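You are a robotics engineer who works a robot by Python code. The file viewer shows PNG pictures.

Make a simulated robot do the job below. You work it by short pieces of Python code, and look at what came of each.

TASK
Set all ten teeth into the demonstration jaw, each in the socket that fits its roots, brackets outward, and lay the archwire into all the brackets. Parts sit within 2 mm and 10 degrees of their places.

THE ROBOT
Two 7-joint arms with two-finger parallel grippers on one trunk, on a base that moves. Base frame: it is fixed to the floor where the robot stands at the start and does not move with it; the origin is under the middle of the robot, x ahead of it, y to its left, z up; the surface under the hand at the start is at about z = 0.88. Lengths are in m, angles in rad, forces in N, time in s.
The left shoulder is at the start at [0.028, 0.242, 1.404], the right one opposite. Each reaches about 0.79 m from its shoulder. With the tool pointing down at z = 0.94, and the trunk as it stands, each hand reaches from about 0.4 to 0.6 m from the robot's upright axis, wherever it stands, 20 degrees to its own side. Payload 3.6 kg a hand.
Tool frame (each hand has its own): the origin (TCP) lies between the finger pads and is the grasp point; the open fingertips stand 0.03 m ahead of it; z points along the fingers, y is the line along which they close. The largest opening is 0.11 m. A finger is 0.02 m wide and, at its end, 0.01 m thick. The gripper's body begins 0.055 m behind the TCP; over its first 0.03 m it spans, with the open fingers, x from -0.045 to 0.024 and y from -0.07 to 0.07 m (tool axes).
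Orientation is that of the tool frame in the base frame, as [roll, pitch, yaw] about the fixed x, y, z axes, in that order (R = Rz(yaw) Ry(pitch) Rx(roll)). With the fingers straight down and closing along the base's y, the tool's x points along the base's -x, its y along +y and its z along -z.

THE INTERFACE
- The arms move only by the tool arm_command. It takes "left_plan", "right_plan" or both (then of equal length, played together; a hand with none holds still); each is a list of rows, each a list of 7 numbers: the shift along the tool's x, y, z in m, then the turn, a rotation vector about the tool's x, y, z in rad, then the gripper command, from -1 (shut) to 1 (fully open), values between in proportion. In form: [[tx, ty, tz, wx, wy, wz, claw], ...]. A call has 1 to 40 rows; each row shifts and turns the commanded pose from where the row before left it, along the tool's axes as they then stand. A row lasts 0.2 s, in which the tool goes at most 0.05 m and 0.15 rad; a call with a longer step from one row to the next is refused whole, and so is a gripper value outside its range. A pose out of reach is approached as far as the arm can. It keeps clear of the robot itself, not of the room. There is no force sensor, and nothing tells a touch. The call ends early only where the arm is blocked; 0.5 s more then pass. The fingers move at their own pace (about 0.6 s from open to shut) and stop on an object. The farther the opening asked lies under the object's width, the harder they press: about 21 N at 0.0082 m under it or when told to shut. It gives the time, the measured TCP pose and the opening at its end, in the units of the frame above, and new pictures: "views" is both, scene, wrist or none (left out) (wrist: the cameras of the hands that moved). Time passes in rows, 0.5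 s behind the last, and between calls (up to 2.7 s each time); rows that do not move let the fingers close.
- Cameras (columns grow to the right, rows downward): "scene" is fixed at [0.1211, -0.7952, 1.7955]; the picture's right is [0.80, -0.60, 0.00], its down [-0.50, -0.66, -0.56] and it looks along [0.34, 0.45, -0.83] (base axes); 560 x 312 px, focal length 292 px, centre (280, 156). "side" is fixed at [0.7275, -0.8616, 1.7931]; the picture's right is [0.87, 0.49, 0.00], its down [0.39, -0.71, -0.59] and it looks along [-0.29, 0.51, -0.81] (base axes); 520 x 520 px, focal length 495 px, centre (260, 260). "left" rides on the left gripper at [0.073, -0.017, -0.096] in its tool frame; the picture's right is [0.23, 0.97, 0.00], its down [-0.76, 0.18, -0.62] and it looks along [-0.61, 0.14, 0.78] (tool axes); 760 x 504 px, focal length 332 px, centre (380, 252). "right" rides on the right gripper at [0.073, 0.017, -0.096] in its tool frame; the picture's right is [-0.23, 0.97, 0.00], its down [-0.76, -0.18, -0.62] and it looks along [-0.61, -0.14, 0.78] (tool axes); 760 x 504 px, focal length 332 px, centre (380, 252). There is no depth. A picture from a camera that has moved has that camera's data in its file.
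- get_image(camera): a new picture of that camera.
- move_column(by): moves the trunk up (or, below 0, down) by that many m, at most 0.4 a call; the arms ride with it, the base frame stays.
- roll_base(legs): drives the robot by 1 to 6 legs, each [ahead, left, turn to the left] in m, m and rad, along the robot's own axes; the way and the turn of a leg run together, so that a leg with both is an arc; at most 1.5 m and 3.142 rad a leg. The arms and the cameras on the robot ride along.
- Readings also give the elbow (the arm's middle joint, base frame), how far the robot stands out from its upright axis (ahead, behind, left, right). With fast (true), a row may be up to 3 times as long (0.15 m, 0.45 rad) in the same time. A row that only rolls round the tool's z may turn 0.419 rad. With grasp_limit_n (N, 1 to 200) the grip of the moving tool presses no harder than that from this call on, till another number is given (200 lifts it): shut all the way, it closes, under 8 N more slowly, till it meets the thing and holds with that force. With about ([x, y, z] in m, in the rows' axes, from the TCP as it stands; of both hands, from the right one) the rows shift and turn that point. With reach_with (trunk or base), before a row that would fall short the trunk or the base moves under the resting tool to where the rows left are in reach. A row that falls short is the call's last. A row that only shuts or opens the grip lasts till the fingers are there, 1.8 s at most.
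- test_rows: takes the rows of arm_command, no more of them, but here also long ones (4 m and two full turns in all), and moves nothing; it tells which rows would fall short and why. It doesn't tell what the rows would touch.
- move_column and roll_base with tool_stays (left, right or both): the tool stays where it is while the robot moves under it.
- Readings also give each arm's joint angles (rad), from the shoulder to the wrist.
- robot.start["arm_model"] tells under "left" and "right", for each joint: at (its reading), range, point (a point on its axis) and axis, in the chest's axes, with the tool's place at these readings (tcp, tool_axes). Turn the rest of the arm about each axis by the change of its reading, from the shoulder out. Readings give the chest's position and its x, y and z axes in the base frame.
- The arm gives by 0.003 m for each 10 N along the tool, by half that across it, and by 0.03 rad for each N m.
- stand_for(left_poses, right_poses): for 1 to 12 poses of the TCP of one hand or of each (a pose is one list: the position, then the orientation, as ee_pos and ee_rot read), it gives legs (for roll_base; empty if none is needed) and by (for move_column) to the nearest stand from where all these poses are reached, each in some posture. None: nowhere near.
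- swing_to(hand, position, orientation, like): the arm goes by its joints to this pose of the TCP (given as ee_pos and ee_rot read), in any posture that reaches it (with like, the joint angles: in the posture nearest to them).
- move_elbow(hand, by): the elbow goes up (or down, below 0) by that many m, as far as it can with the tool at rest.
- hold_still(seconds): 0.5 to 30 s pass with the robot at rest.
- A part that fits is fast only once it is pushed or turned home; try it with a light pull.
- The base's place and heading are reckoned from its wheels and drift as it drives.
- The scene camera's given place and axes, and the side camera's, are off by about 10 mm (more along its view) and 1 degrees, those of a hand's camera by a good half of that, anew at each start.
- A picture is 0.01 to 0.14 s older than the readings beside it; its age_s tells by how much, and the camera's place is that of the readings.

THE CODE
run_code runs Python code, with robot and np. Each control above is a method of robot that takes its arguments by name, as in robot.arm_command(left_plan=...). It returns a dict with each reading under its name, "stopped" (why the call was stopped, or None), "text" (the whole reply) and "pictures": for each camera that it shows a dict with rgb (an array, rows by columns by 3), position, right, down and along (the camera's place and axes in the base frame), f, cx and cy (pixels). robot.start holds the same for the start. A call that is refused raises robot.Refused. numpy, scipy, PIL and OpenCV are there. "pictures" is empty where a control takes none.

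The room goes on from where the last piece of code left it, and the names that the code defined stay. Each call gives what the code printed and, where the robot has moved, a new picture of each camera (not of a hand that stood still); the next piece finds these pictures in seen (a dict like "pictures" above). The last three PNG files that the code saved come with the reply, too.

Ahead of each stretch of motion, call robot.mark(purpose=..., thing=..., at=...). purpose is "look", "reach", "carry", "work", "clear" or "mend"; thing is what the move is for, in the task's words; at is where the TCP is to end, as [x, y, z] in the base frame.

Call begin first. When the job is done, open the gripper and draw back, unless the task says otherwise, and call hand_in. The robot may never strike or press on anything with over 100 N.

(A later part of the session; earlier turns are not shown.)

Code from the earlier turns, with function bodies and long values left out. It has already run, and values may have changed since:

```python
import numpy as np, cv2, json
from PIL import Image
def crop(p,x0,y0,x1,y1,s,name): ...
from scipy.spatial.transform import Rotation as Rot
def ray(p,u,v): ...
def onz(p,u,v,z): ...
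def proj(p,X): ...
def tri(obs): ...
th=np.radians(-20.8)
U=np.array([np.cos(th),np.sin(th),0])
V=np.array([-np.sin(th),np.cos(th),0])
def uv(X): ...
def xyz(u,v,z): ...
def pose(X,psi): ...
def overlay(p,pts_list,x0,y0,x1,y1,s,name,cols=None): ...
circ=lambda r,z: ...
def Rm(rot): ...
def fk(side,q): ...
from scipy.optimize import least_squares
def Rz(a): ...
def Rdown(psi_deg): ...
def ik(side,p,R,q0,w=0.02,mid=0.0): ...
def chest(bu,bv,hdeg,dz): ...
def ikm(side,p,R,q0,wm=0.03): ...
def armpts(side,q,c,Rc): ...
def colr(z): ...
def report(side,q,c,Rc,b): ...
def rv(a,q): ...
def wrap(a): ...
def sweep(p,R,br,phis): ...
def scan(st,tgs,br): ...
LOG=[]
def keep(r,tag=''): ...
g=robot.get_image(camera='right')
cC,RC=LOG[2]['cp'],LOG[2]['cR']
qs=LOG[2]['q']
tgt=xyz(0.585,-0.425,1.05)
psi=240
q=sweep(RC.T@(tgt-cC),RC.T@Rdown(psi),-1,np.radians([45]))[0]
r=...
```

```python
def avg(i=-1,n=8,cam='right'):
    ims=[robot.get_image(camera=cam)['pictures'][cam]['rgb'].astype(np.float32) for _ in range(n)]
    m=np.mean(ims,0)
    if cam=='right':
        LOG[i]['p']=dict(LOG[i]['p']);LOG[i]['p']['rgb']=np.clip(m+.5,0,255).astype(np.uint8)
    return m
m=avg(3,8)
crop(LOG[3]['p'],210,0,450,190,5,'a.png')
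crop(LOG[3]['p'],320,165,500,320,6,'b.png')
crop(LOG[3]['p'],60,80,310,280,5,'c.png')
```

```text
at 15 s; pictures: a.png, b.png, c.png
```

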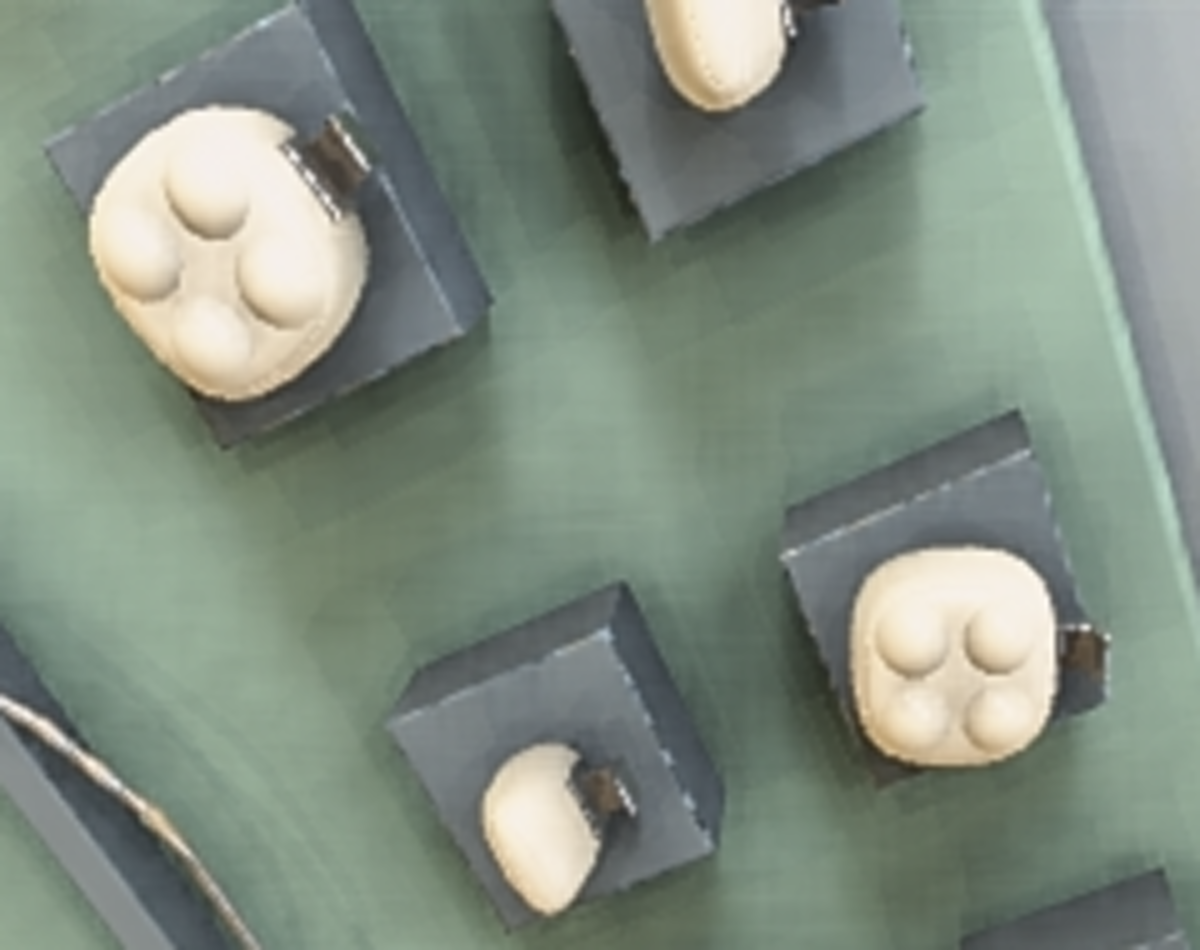

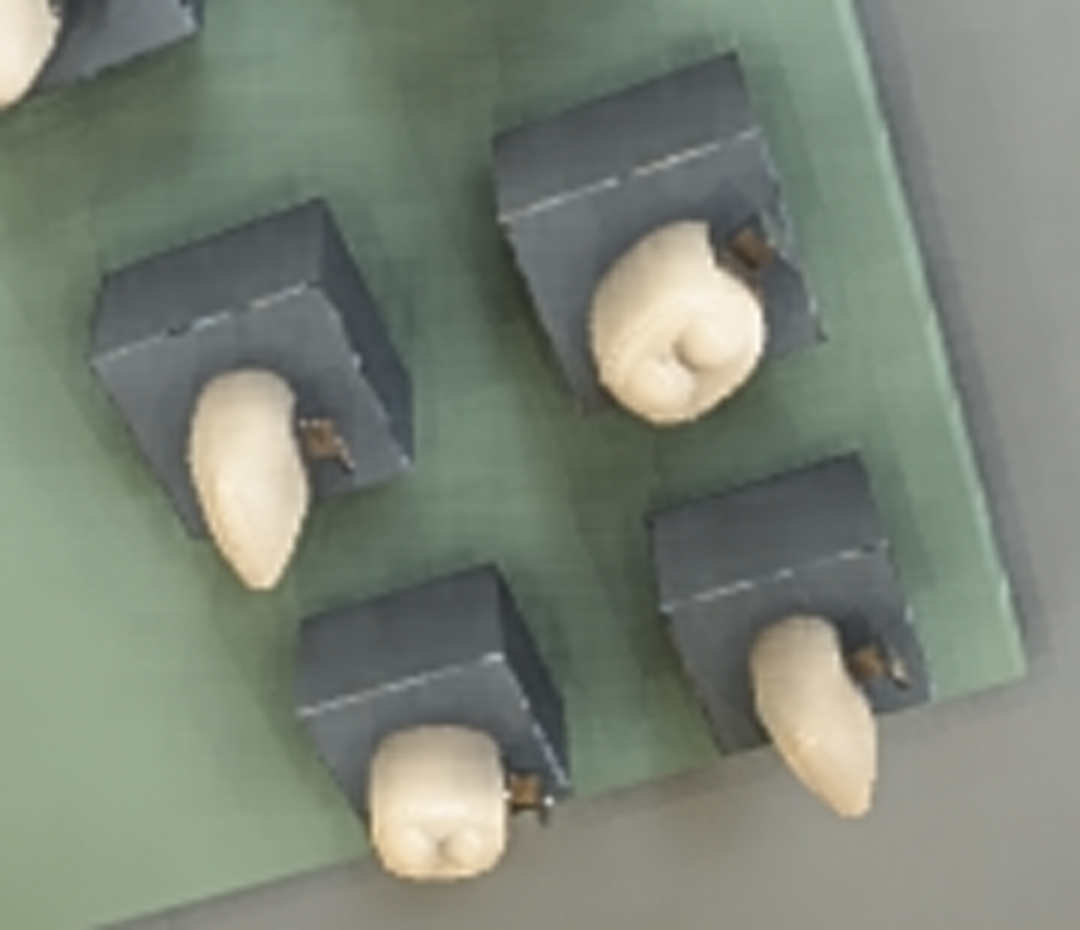

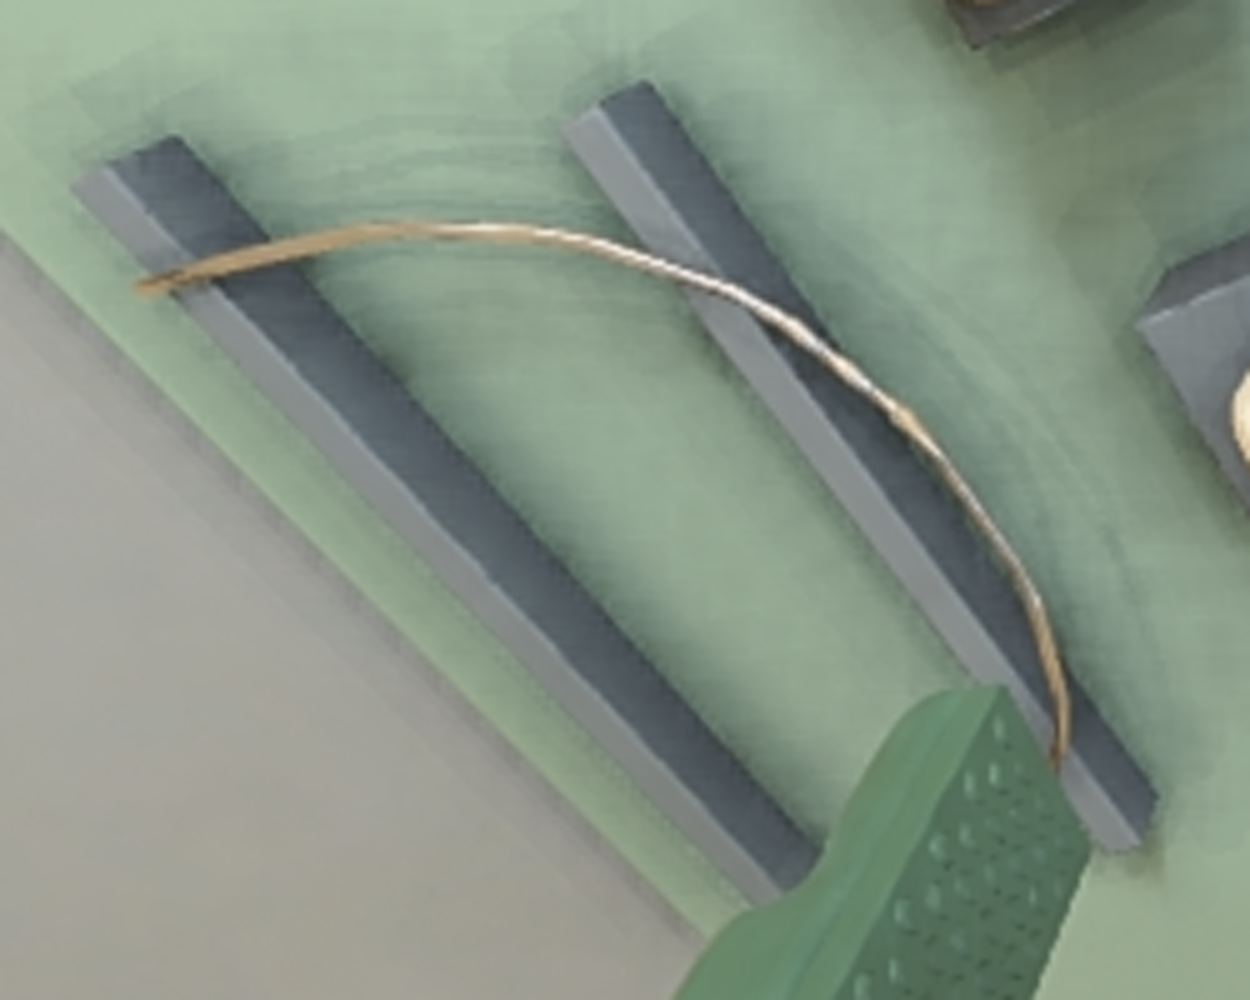

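```python
from scipy.ndimage import map_coordinates, gaussian_filter
F=331.6
def mkcam(pos,Rwc,rgb=None): return dict(position=pos,right=Rwc[:,0],down=Rwc[:,1],along=Rwc[:,2],f=F,cx=380.,cy=252.,rgb=rgb)
def orth(M):
    u,_,vt=np.linalg.svd(M);return u@vt
def camR(p): return orth(np.c_[p['right'],p['down'],p['along']])
CT0=np.mean([e['R'].T@(np.array(e['p']['position'])-e['pos']) for e in LOG],0)
CR0=orth(np.mean([e['R'].T@camR(e['p']) for e in LOG],0))
print(CT0,CR0)
def toolpose(e):
    # mean of the two independent readings (TCP and camera place)
    R2=camR(e['p'])@CR0.T;R=orth(e['R']+R2);p2=np.array(e['p']['position'])-R@CT0
    return (e['pos']+p2)/2,R
def overlay(p,pts_list,x0,y0,x1,y1,s,name,cols=None,rad=2,gain=None):
    a=cv2.resize(np.ascontiguousarray(p['rgb'][y0:y1,x0:x1]),None,fx=s,fy=s,interpolation=cv2.INTER_CUBIC)
    if gain: a=(255*(a/255.)**gain).astype(np.uint8)
    cols=cols or [(255,0,0),(0,0,255),(255,255,0),(0,255,255),(255,0,255),(0,255,0)]
    for i,pts in enumerate(pts_list):
        pts=np.array(pts,float)
        if len(pts)==0: continue
        for q in (proj(p,pts) if pts.shape[-1]==3 else pts):
            cv2.circle(a,(int(round((q[0]-x0)*s-.5)),int(round((q[1]-y0)*s-.5))),rad,cols[i%len(cols)],-1)
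    if name: Image.fromarray(a).save(name)
    return a
def edgepts(rgb,a,b,n=12,w=2.5,lo=0.15,hi=0.85,thr=4):
    a=np.array(a,float);b=np.array(b,float);d=(b-a)/np.linalg.norm(b-a);nr=np.array([-d[1],d[0]]);ts_=np.arange(-w-1,w+1.01,0.25);out=[]
    im=rgb.astype(np.float32) if rgb.dtype!=np.float32 else rgb
    for s in np.linspace(lo,hi,n):
        c=a+(b-a)*s
        if not(4<c[0]<im.shape[1]-4 and 4<c[1]<im.shape[0]-4): continue
        P=c[None,None]+ts_[:,None,None]*nr+np.array([-1,0,1.])[None,:,None]*d-0.5
        pr_=np.stack([map_coordinates(im[...,k],[P[...,1],P[...,0]],order=1).mean(1) for k in range(3)],-1)
        g=np.linalg.norm(pr_[8:]-pr_[:-8],axis=1);tt=ts_[4:-4];i=g.argmax()
        if g[i]<thr or i==0 or i==len(g)-1: continue
        ww=np.clip(g-0.6*g[i],0,None)*(np.abs(tt-tt[i])<1.6)
        out.append(c+nr*(ww@tt)/ww.sum())
    return np.array(out).reshape(-1,2)
im3=LOG[3]['p']['rgb']
FE={'Ltip':((260.2,217),(278.2,249.6)),'Lnear':((260.2,217),(181.5,364)),'Lfar':((278.2,249.6),(235.5,358)),
    'Rtip':((519.2,163.4),(518.2,204.8)),'Rnear':((519.2,163.4),(627,303)),'Rfar':((518.2,204.8),(582,309)),'body':((240,357.5),(520,318))}
FEp={k:edgepts(im3,*v,n=16 if 'tip' not in k else 8) for k,v in FE.items()}
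overlay(LOG[3]['p'],list(FEp.values()),150,200,310,380,5,'a.png');overlay(LOG[3]['p'],list(FEp.values()),490,140,690,320,5,'b.png')
print({k:len(v) for k,v in FEp.items()})
```

```text
[ 0.0747  0.0179 -0.0967] [[-0.2271 -0.7623 -0.6061]
 [ 0.9739 -0.1774 -0.1417]
 [ 0.0005 -0.6224  0.7827]]
{'Ltip': 7, 'Lnear': 16, 'Lfar': 16, 'Rtip': 7, 'Rnear': 16, 'Rfar': 16, 'body': 16}
at 15 s; pictures: a.png, b.png
```

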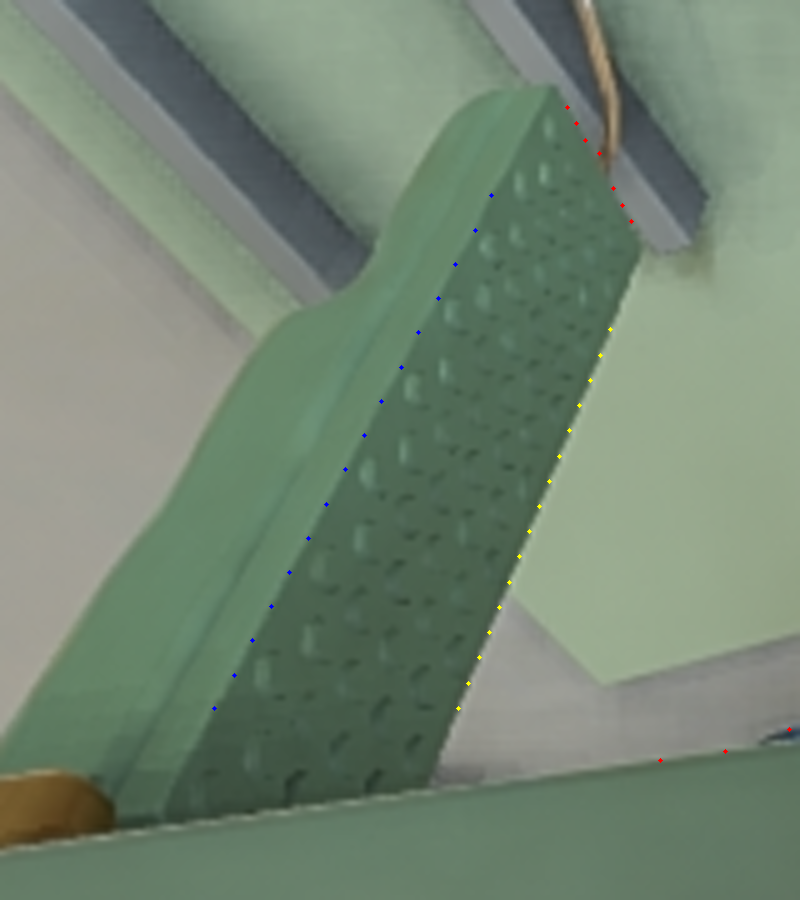

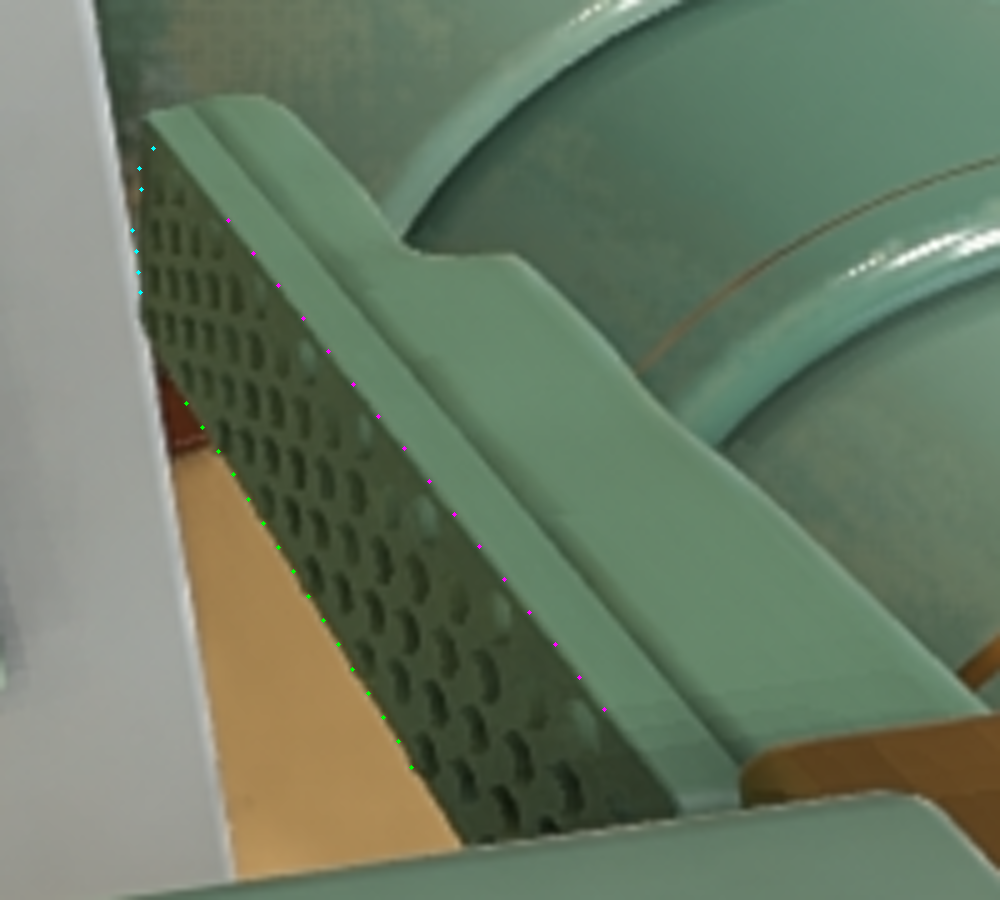

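```python
im0=LOG[0]['p']['rgb']
FEp['Rtip']=edgepts(im0,*FE['Rtip'],n=10);FEp['Ltip']=edgepts(LOG[1]['p']['rgb'],*FE['Ltip'],n=10)
FEp['body']=edgepts(im0,(300,350),(540,316),n=20,w=4)
def linres(p,A,B,pts):
    a,b=proj(p,np.array([A,B]));d=(b-a)/np.linalg.norm(b-a);return (pts-a)@np.array([-d[1],d[0]])
def finger_res(p,FEp,w,hw=0.01,zt=0.03,xo=0):
    res=[]
    for sname,y in(('L',-w/2),('R',w/2)):
        for k,A,B in(('tip',[xo+hw,y,zt],[xo-hw,y,zt]),('near',[xo+hw,y,zt],[xo+hw,y,-.02]),('far',[xo-hw,y,zt],[xo-hw,y,-.02])):
            if sname+k in FEp and len(FEp[sname+k]): res.append(linres(p,A,B,FEp[sname+k]))
    return np.concatenate(res)
def camtool(x): return mkcam(CT0+x[:3]*1e-3,Rot.from_rotvec(x[3:6]*1e-3).as_matrix()@CR0)
def f(x):
    p=camtool(x)
    return np.r_[finger_res(p,FEp,0.1101,hw=0.01+x[6]*1e-3)/0.3,linres(p,[0.024,-.05,-.055+x[7]*1e-3],[0.024,.05,-.055+x[7]*1e-3],FEp['body'])/0.3,x[:3]/6,x[3:6]/10,x[6]/1]
s=least_squares(f,np.zeros(8),loss='soft_l1');print(s.x,np.sqrt(np.mean(s.fun[:-7]**2))*0.3,np.sqrt(np.diag(np.linalg.inv(s.jac.T@s.jac))))
XF=s.x.copy();print(camtool(XF)['position'])
print((s.fun*0.3).round(1))
```

```text
[-0.5542 -2.7134  2.5904  6.7963  0.8243  1.1576 -0.4011 -0.4255] 0.22657485603758765 [0.1445 0.2136 0.1431 0.7971 1.6442 1.4177 0.0255 0.1233]
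[ 0.0742  0.0151 -0.0941]
[ 0.1 -0.   0.1  0.1  0.1 -0.   0.1  0.1 -0.1 -0.3  0.1 -0.3 -0.1 -0.3 -0.1 -0.2 -0.  -0.2 -0.2 -0.1 -0.1  0.   0.   0.1 -0.   0.3  0.   0.   0.   0.   0.
  0.   0.1  0.1  0.1  0.1  0.1  0.1  0.   0.   0.1  0.1  0.1  0.2  0.1  0.1  0.1  0.  -0.1 -0.  -0.1 -0.2 -0.3 -0.2 -0.3 -0.1 -0.  -0.  -0.1 -0.2 -0.1 -0.1
 -0.  -0.   0.  -0.1  0.1  0.2  0.3  0.2  0.  -0.1 -0.1 -0.   0.  -0.   0.   0.1 -0.   0.4  0.1  0.   0.   0.6 -0.2 -0.1 -0.1  0.1  0.2 -0.1  0.3  0.2 -1.8
  0.4  0.1  0.   0.1 -0.1 -0.1 -0.   0.  -0.  -0.  -0.  -0.  -0.1  0.1  0.2  0.   0.  -0.1]
at 15 s; pictures: none, as the robot has not moved
```

```python
CX=XF[:6].copy()
def cam(i,cx=None,dp=None):
    e=LOG[i];pos,R=toolpose(e)
    if dp is None: dp=e.get('dp')
    if dp is not None: pos=pos+dp[:3]*1e-3;R=Rot.from_rotvec(dp[3:6]*1e-3).as_matrix()@R
    ct=camtool(CX if cx is None else cx)
    return mkcam(pos+R@ct['position'],R@camR(ct),e['p']['rgb'])
A=lambda x,y:(210+x/5,y/5);B=lambda x,y:(320+x/6,165+y/6)
# corner order: (+u,-v),(-u,-v),(-u,+v),(+u,+v)
hc3={8:[A(46,150),A(293,7),A(461,330),A(224,447)],3:[None,None,A(925,103),A(656,240)],2:[A(781,555),A(1032,451),None,A(882,787)],7:[A(388,721),A(609,629),A(716,847),A(509,932)],
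6:[B(92,363),B(311,285),B(411,465),B(199,540)],1:[B(499,219),B(758,130),B(825,339),B(581,414)],5:[B(299,714),B(499,655),B(570,790),None],0:[B(662,610),B(885,543),B(931,698),B(723,754)]}
SG=[(1,-1),(-1,-1),(-1,1),(1,1)]
def hcenter(g,k):
    u0,v0,a,zm,zh,hs,pu,pv=g[:8];Rg=Rz(th+a);return xyz(u0,v0,0)+Rg@np.array([(k//5)*pu,-(k%5-2)*pv,zh]),Rg
def hcorner(g,k,j,bottom=False):
    c,Rg=hcenter(g,k);X=c+Rg@np.array([SG[j][0]*g[5],SG[j][1]*g[5],0])
    if bottom: X[2]=g[3]
    return X
g0=np.array([0.579,-0.42,0,0.883,0.907,0.0175,0.0625,0.0755])
def f(g):
    p=cam(3);return np.r_[np.concatenate([proj(p,hcorner(g,k,j))-c for k in hc3 for j,c in enumerate(hc3[k]) if c]),(g[7]-0.0755)*1e4,(g[3]-0.883)*1e3]
s=least_squares(f,g0);print(s.x,np.sqrt(np.mean(s.fun**2)));G=s.x.copy()
def holder_edges(i,g,ks=range(10),w=2.0):
    p=cam(i);out=[];im=p['rgb'].astype(np.float32)
    for k in ks:
        cc_,Rg=hcenter(g,k);rel=Rg.T@(p['position']-cc_)
        vis=[rel[1]<-g[5],rel[0]<-g[5],rel[1]>g[5],rel[0]>g[5]]  # side j joins corner j and j+1
        E=[]
        for j in range(4):
            j2=(j+1)%4
            if vis[j]: E.append(((j,True),(j2,True)))
            else: E.append(((j,False),(j2,False)))
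            if vis[j]!=vis[j-1]: E.append(((j,False),(j,True)))
        for (j1,b1_),(j2,b2_) in E:
            X1,X2=hcorner(g,k,j1,b1_),hcorner(g,k,j2,b2_)
            if min((X1-p['position'])@p['along'],(X2-p['position'])@p['along'])<0.03: continue
            a,b=proj(p,np.array([X1,X2]))
            if np.linalg.norm(a-b)<8: continue
            pts=edgepts(im,a,b,n=6,w=w,thr=15)
            good=[]
            for q in pts:
                d=(b-a)/np.linalg.norm(b-a);nr=np.array([-d[1],d[0]]);s1=im[int(q[1]+3*nr[1]),int(q[0]+3*nr[0])];s2=im[int(q[1]-3*nr[1]),int(q[0]-3*nr[0])]
                if s1.sum()<s2.sum(): s1,s2=s2,s1
                if s1[1]>s1[0]+8 and s1[1]>s1[2]+4 and s2[2]>=s2[0] and s2[1]<s2[2]+8 and s1[1]>s2[1]+15: good.append(q)
            if len(good)>=2: out.append((k,j1,b1_,j2,b2_,np.array(good)))
    return out
HE={3:holder_edges(3,G)}
overlay(cam(3),[np.concatenate([h[5] for h in HE[3]]),[hcorner(G,k,j,b) for k in range(10) for j in range(4) for b in(0,1)]],200,0,510,320,3.5,'a.png')
overlay(cam(0),[[hcorner(G,k,j,b) for k in range(10) for j in range(4) for b in(0,1)]],0,70,420,260,3,'b.png')
```

```text
[ 0.5744 -0.4209 -0.0039  0.883   0.9062  0.0177  0.0627  0.0755] 0.5099906890089144
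at 15 s; pictures: a.png, b.png
```

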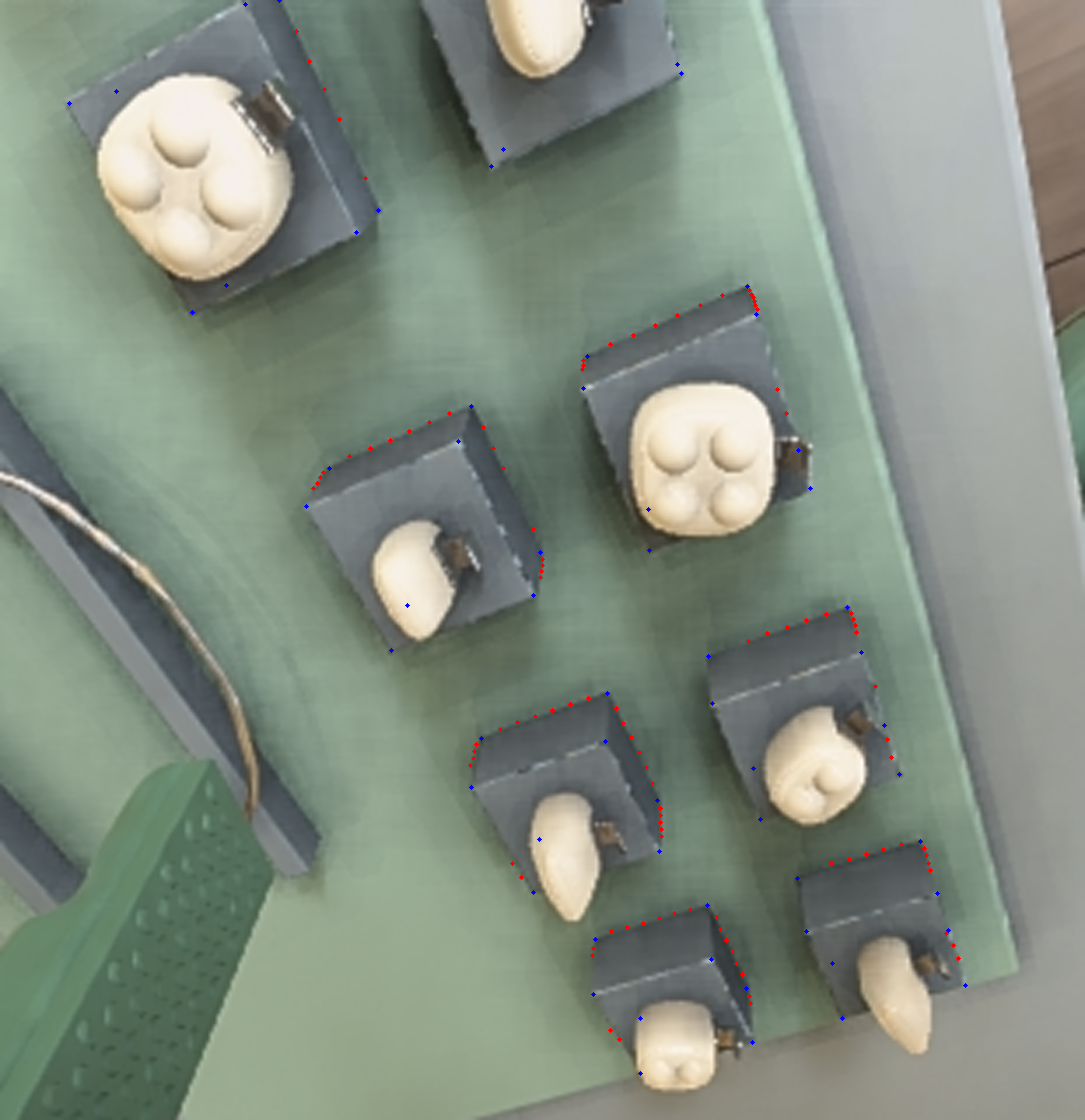

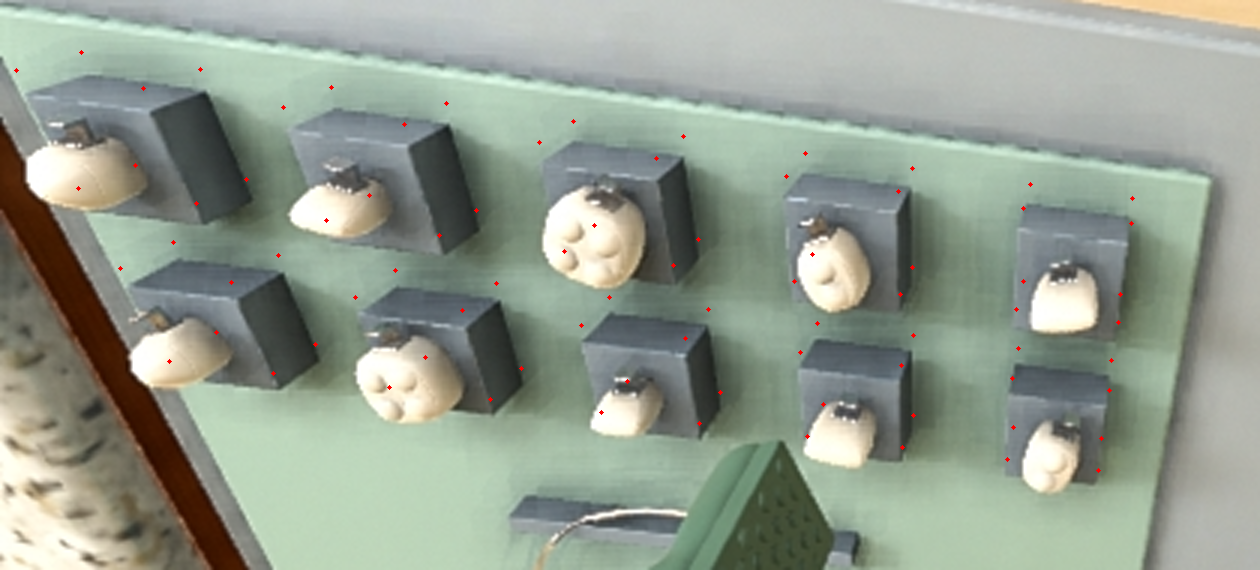

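```python
Cc=lambda x,y:(x/3,70+y/3)
hc0={0:[(0,Cc(1017,330)),(1,Cc(1019,232)),(2,Cc(1126,243)),(3,Cc(1117,340))],4:[(2,Cc(153,113)),(3,Cc(201,222))],9:[(2,Cc(241,300)),(3,Cc(277,388))],7:[(2,Cc(688,355)),(3,Cc(702,437))],5:[(2,Cc(1105,404)),(3,Cc(1098,484))]}
def f(x):
    p=cam(0,dp=np.r_[x[0],x[1],0,0,0,x[2]]);return np.concatenate([proj(p,hcorner(G,k,j))-c for k in hc0 for j,c in hc0[k]])
s=least_squares(f,np.zeros(3));print(s.x,np.sqrt(np.mean(s.fun**2)));LOG[0]['dp']=np.r_[s.x[0],s.x[1],0,0,0,s.x[2]]
HE[0]=holder_edges(0,G)
def holder_res(p,g,he): return np.concatenate([linres(p,hcorner(g,k,j1,b1_),hcorner(g,k,j2,b2_),pts) for k,j1,b1_,j2,b2_,pts in he])
def f(x):
    cx=x[:6];g=x[6:14]*1e-3;d0=x[14:20];d3=x[20:26];p=camtool(cx)
    return np.r_[finger_res(p,FEp,0.1101,hw=0.01+x[26]*1e-3)/0.6,holder_res(cam(0,cx,d0),g,HE[0])/0.4,holder_res(cam(3,cx,d3),g,HE[3])/0.4,
      np.concatenate([proj(cam(3,cx,d3),hcorner(g,k,j))-c for k in hc3 for j,c in enumerate(hc3[k]) if c])/0.7,
      d0/np.array([20,20,.4,1,1,20]),d3/np.array([.4,.4,.4,1,1,1]),cx[:3]/6,cx[3:]/10]
s=least_squares(f,np.r_[CX,G*1e3,LOG[0]['dp'],np.zeros(6),-0.4],loss='soft_l1');sdv=np.sqrt(np.diag(np.linalg.inv(s.jac.T@s.jac)))
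x=s.x;print('cam',x[:6],sdv[:6]);print('grid',x[6:14],sdv[6:14]);print(x[14:20],x[20:26],x[26],np.sqrt(np.mean(s.fun**2)))
CX=x[:6].copy();G=x[6:14]*1e-3;LOG[0]['dp']=x[14:20].copy();LOG[3]['dp']=x[20:26].copy()
```

```text
[-6.2604  2.7309  0.9336] 0.6064333756551488
cam [-0.365  -2.4937  2.8214  7.7263 -1.9521  2.4429] [0.1534 0.3363 0.1933 1.1603 1.6461 2.3886]
grid [ 574.8417 -419.8087   -5.8311  881.0376  904.8518   18.2434   62.9689   76.0804] [0.506  0.83   2.6435 2.7687 2.5468 0.1711 0.5832 0.7011]
[-5.9204  5.7703 -0.0081 -0.4285  0.2867 -1.6072] [ 0.0023 -0.0022  0.0081  0.5457 -0.4718  0.0014] -0.3783024764097816 0.6652299942335642
at 15 s; pictures: none, as the robot has not moved
```

```python
from scipy.spatial.transform import Slerp
def ortho(p,center,z,half=0.025,res=0.0001,psi=None):
    # picture resampled on the plane z: up = +u, right = -v (seen from the robot)
    n=int(2*half/res);g=(np.arange(n)+.5)*res-half
    X=np.array(center)[None,None,:]*[1,1,0]+[0,0,z]-g[:,None,None]*U-g[None,:,None]*V
    q=proj(p,X).astype(np.float32)-0.5
    return cv2.remap(p['rgb'],q[...,0],q[...,1],cv2.INTER_CUBIC)
rows=[]
for i in (3,0):
    for r0 in (5,0):
        rows.append(np.concatenate([ortho(cam(i),hcenter(G,r0+k)[0],G[4]+0.008,res=0.0002) for k in range(5)],1))
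Image.fromarray(np.concatenate(rows,0)).save('a.png')
p=cam(3)
cu=np.array([onz(p,*A(*a),0.923) for a in [(910,640),(997,636),(910,720),(996,716)]]);print(uv(cu),uv(cu.mean(0)))
d=cu[1]+cu[3]-cu[0]-cu[2];d2=cu[0]+cu[1]-cu[2]-cu[3];print(np.degrees(np.arctan2(d[1],d[0])),np.degrees(np.arctan2(d2[1],d2[0])))
```

```text
[[ 0.5787 -0.4262  0.923 ]
 [ 0.568  -0.4224  0.923 ]
 [ 0.5825 -0.4163  0.923 ]
 [ 0.5716 -0.4124  0.923 ]] [ 0.5752 -0.4193  0.923 ]
139.54169250177054 -131.36669452266543
at 15 s; pictures: a.png
```

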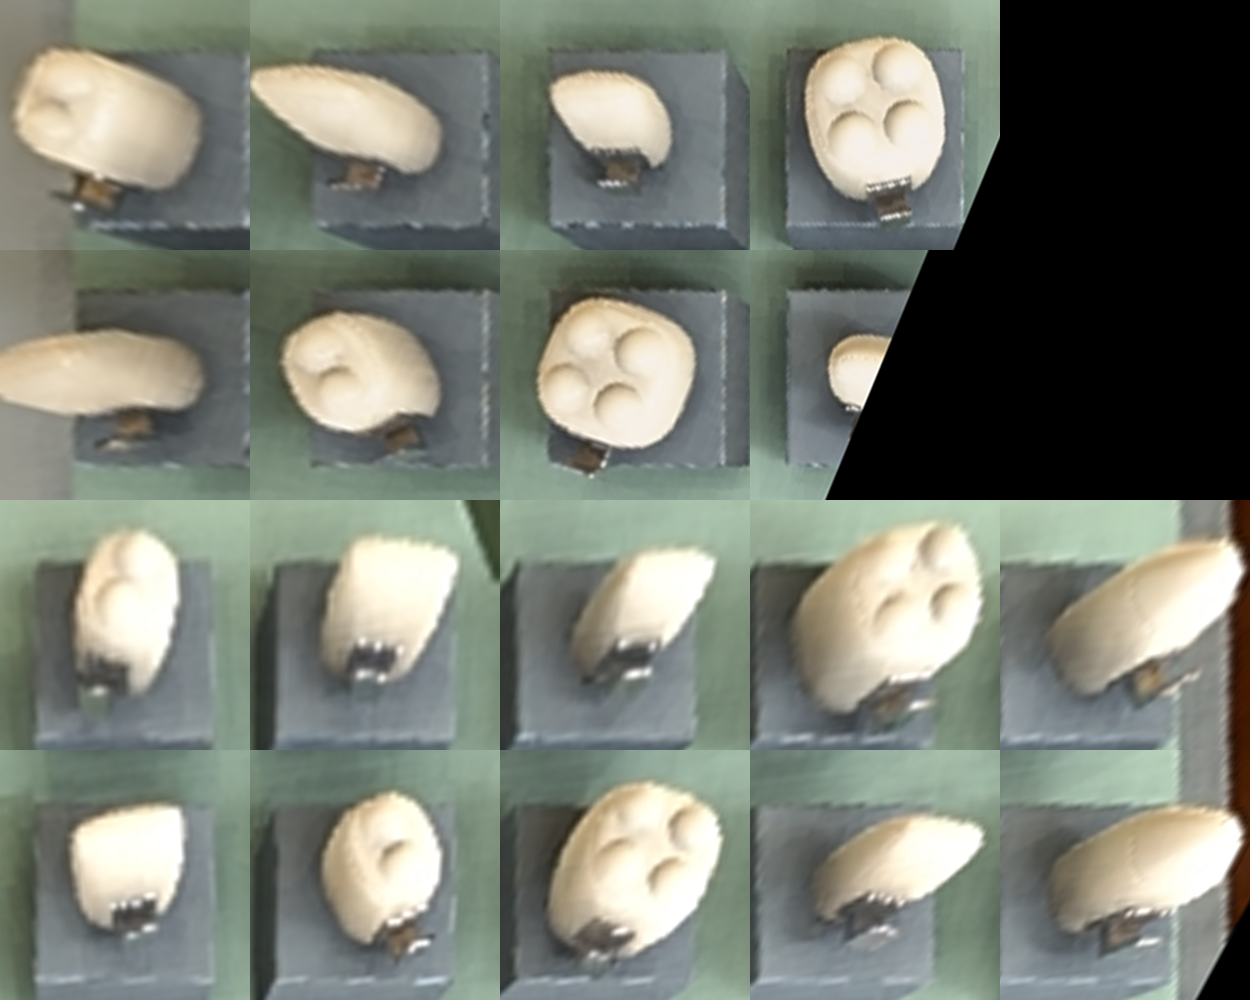

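```python
CMD=dict(p=tgt.copy(),R=Rdown(240),g=1.0)
def gcmd(w): return float(np.clip(w/0.055-1,-1,1))
def plan(wps,vmax=0.04,wmax=0.14,ease=True,nmin=1,start=None):
    """wps: list of (pos,R,width or None); one flowing path through them"""
    st=start or CMD
    P=[st['p']];Rs=[st['R']];Gs=[st['g']]
    for p_,R_,w_ in wps:
        P.append(np.array(p_,float));Rs.append(Rs[-1] if R_ is None else R_);Gs.append(Gs[-1] if w_ is None else gcmd(w_))
    cost=[max(np.linalg.norm(P[i+1]-P[i])/vmax,np.linalg.norm(Rot.from_matrix(Rs[i].T@Rs[i+1]).as_rotvec())/wmax,1e-3) for i in range(len(wps))]
    T=np.r_[0,np.cumsum(cost)];tot=T[-1]
    if ease and tot>1.5:
        n=max(int(np.ceil(tot+1.2)),nmin);wts=np.ones(n);wts[0]=0.5;wts[-1]=0.3
    else:
        n=max(int(np.ceil(tot)),nmin);wts=np.ones(n)
    ss=np.cumsum(wts)/wts.sum()*tot;sl=Slerp(T,Rot.from_matrix(np.array(Rs)));P=np.array(P)
    rows=[];pp,Rp=P[0],Rs[0]
    for s_ in ss:
        s_=min(s_,tot);p_=np.array([np.interp(s_,T,P[:,k]) for k in range(3)]);R_=sl(s_).as_matrix()
        rows.append([float(v) for v in np.r_[Rp.T@(p_-pp),Rot.from_matrix(Rp.T@R_).as_rotvec(),np.interp(s_,T,Gs)]]);pp,Rp=p_,R_
    return rows,dict(p=pp,R=Rp,g=Gs[-1])
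def status(r,i):
    pos,R=toolpose(LOG[i]);er=Rot.from_matrix(R@CMD['R'].T).as_rotvec()
    print('#%d t=%.1f'%(i,r['time_s']),'stopped:',r['stopped'],'uv',uv(pos),'err mm',((pos-CMD['p'])*1e3).round(1),'rot mrad',(er*1e3).round(1),'w',r['right_width'],'q',np.round(r['right_joint angles'],2),'Lelb v',uv(np.array(r['left_elbow']))[1].round(3),'chest z',r['chest position'][2])
def send(rows,end,tag='',n=6,**kw):
    r=robot.arm_command(right_plan=rows,views='wrist',**kw);CMD.update(end);i=keep(r,tag);LOG[i]['cmd']=dict(CMD)
    if n: avg(i,n)
    status(r,i)
    if r['stopped']: print(r['text'])
    return i
def go(wps,tag='',n=6,lim=None,**kw):
    rows,end=plan(wps,**kw);return send(rows,end,tag,n,**({'grasp_limit_n':lim} if lim else {}))
cT=hcenter(G,2)[0]
robot.mark(purpose='reach',thing='first molar',at=[cT[0],cT[1],0.94])
i=go([([cT[0],cT[1],0.975],Rdown(229),0.056)],'pre T2',vmax=0.03)
crop(LOG[i]['p'],290,90,490,270,5,'a.png')
```

```text
#4 t=16.1 stopped: None uv [ 0.5739 -0.4196  0.9747] err mm [-0.8  0.5 -0.3] rot mrad [-0.6 -1.2  0.1] w 0.0566 q [-0.58  0.32  1.12  1.98  1.61 -2.37 -0.52] Lelb v 0.297 chest z 1.3452
at 16 s; pictures: scene, right, side, a.png
```

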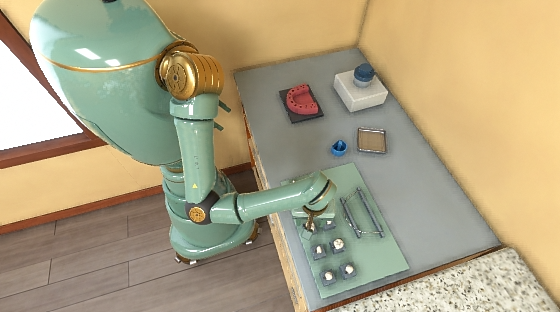

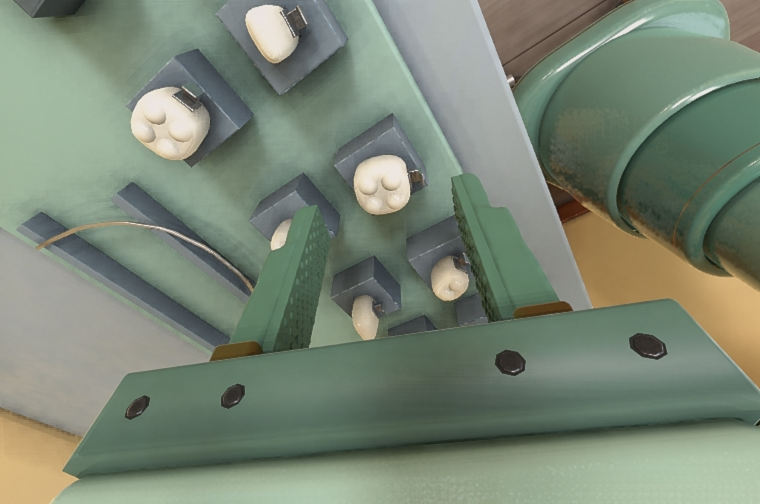

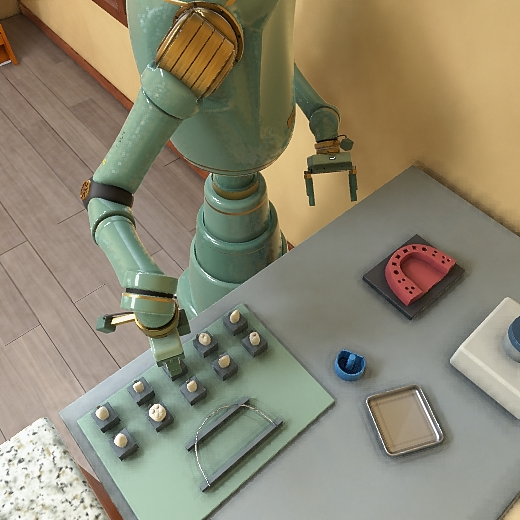

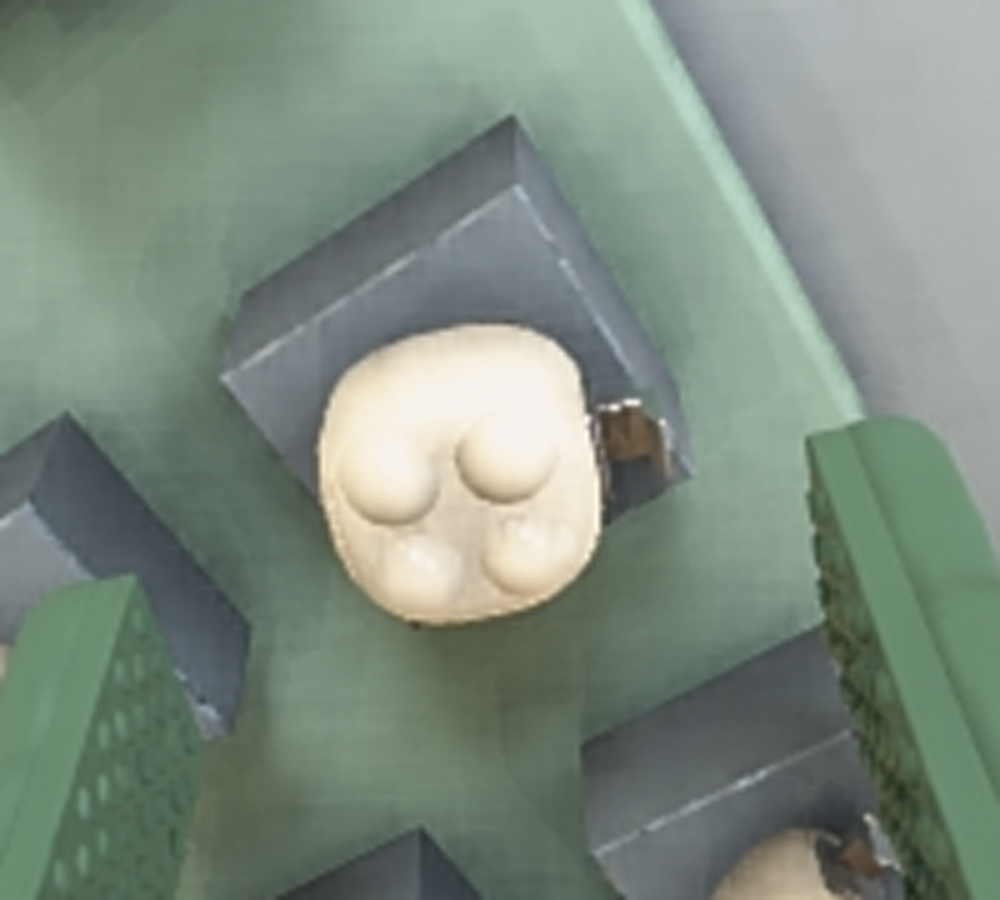

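```python
def finger_edges(i,w):
    p=camtool(CX);im=LOG[i]['p']['rgb'];o={};hw=0.0096
    for sn,y in(('L',-w/2),('R',w/2)):
        for k,A_,B_ in(('tip',[hw,y,.03],[-hw,y,.03]),('near',[hw,y,.03],[hw,y,-.015]),('far',[-hw,y,.03],[-hw,y,-.0])):
            a,b=proj(p,np.array([A_,B_]));o[sn+k]=edgepts(im,a,b,n=12 if k!='tip' else 8,w=2.5,thr=8)
    return o
FE4=finger_edges(4,0.0563)
for k in('Rtip','Rfar','Ltip'): FE4.pop(k)
HE[4]=holder_edges(4,G,w=3)
FES={'0':(FEp,0.1101),'4':(FE4,0.0563)}
def BA(views,extra=None):
    n=len(views)
    def f(x):
        cx=x[:6];g=x[6:14]*1e-3;p=camtool(cx);res=[cx[:3]/6,cx[3:]/10]
        res.append(finger_res(p,FEp,0.1101,hw=0.01+x[14]*1e-3)/0.6);res.append(finger_res(p,FE4,0.0564+x[15]*1e-3,hw=0.01+x[14]*1e-3)/0.6);res.append([x[15]/0.2])
        for j,i in enumerate(views):
            d=x[16+6*j:22+6*j];res.append(holder_res(cam(i,cx,d),g,HE[i])/0.5)
            res.append(d/(np.array([20,20,.4,1,1,20]) if i==0 else np.array([.35,.35,.35,1,1,1])))
        return np.concatenate(res)
    x0=np.r_[CX,G*1e3,-0.4,0,np.concatenate([LOG[i].get('dp',np.zeros(6)) for i in views])]
    s=least_squares(f,x0,loss='soft_l1');sdv=np.sqrt(np.diag(np.linalg.inv(s.jac.T@s.jac)));x=s.x
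    print('cam',x[:6],sdv[:6]);print('grid',x[6:14],sdv[6:14]);print(x[14:16],np.sqrt(np.mean(s.fun**2)))
    for j,i in enumerate(views): LOG[i]['dp']=x[16+6*j:22+6*j].copy();print(i,LOG[i]['dp'])
    return x[:6].copy(),x[6:14]*1e-3
CX,G=BA([0,3,4])
HE[4]=holder_edges(4,G,w=2);CX,G=BA([0,3,4])
overlay(cam(4),[np.concatenate([h[5] for h in HE[4]]),[hcorner(G,k,j,b) for k in range(10) for j in range(4) for b in(0,1)]]+list(FE4.values()),100,0,520,340,3,'a.png')
crop(LOG[4]['p'],230,0,330,80,12,'b.png')
crop(LOG[4]['p'],120,70,230,170,10,'c.png')
```

```text
cam [-0.2936 -2.6889  2.8368  7.1623 -2.3713  1.1174] [0.1584 0.2136 0.1986 0.9838 1.7685 1.5089]
grid [ 575.5492 -420.017    -4.5945  884.4144  907.8627   18.0948   62.3179   75.2292] [1.0763 0.6353 1.8147 1.2867 1.1712 0.094  0.3092 0.3766]
[-0.3778  0.86  ] 0.6111338225032416
0 [-4.9468  2.987  -0.1689 -0.0821  0.189  -1.2451]
3 [ 0.9008  0.1686  0.2431  0.6217 -1.4942  0.0206]
4 [-0.8712 -0.1699 -0.0827 -0.251   0.1914 -0.0524]
cam [-0.4382 -2.6769  2.7081  7.1493 -0.6464  1.2218] [0.1347 0.2113 0.1834 0.97   1.4633 1.4964]
grid [ 575.2756 -420.8371   -4.6963  886.8617  909.6855   17.9588   61.7927   74.6898] [0.8695 0.5669 1.7075 1.2241 1.1902 0.0944 0.3164 0.3804]
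[-0.388   0.8901] 0.6000335892155874
0 [-4.413   0.8307 -0.2712 -0.0505  0.139  -1.6267]
3 [ 0.7383  0.1664  0.7227  1.3069 -1.9941  0.033 ]
4 [-0.7219 -0.1668 -0.1569 -0.8779  0.6316 -0.0625]
at 16 s; pictures: a.png, b.png, c.png
```

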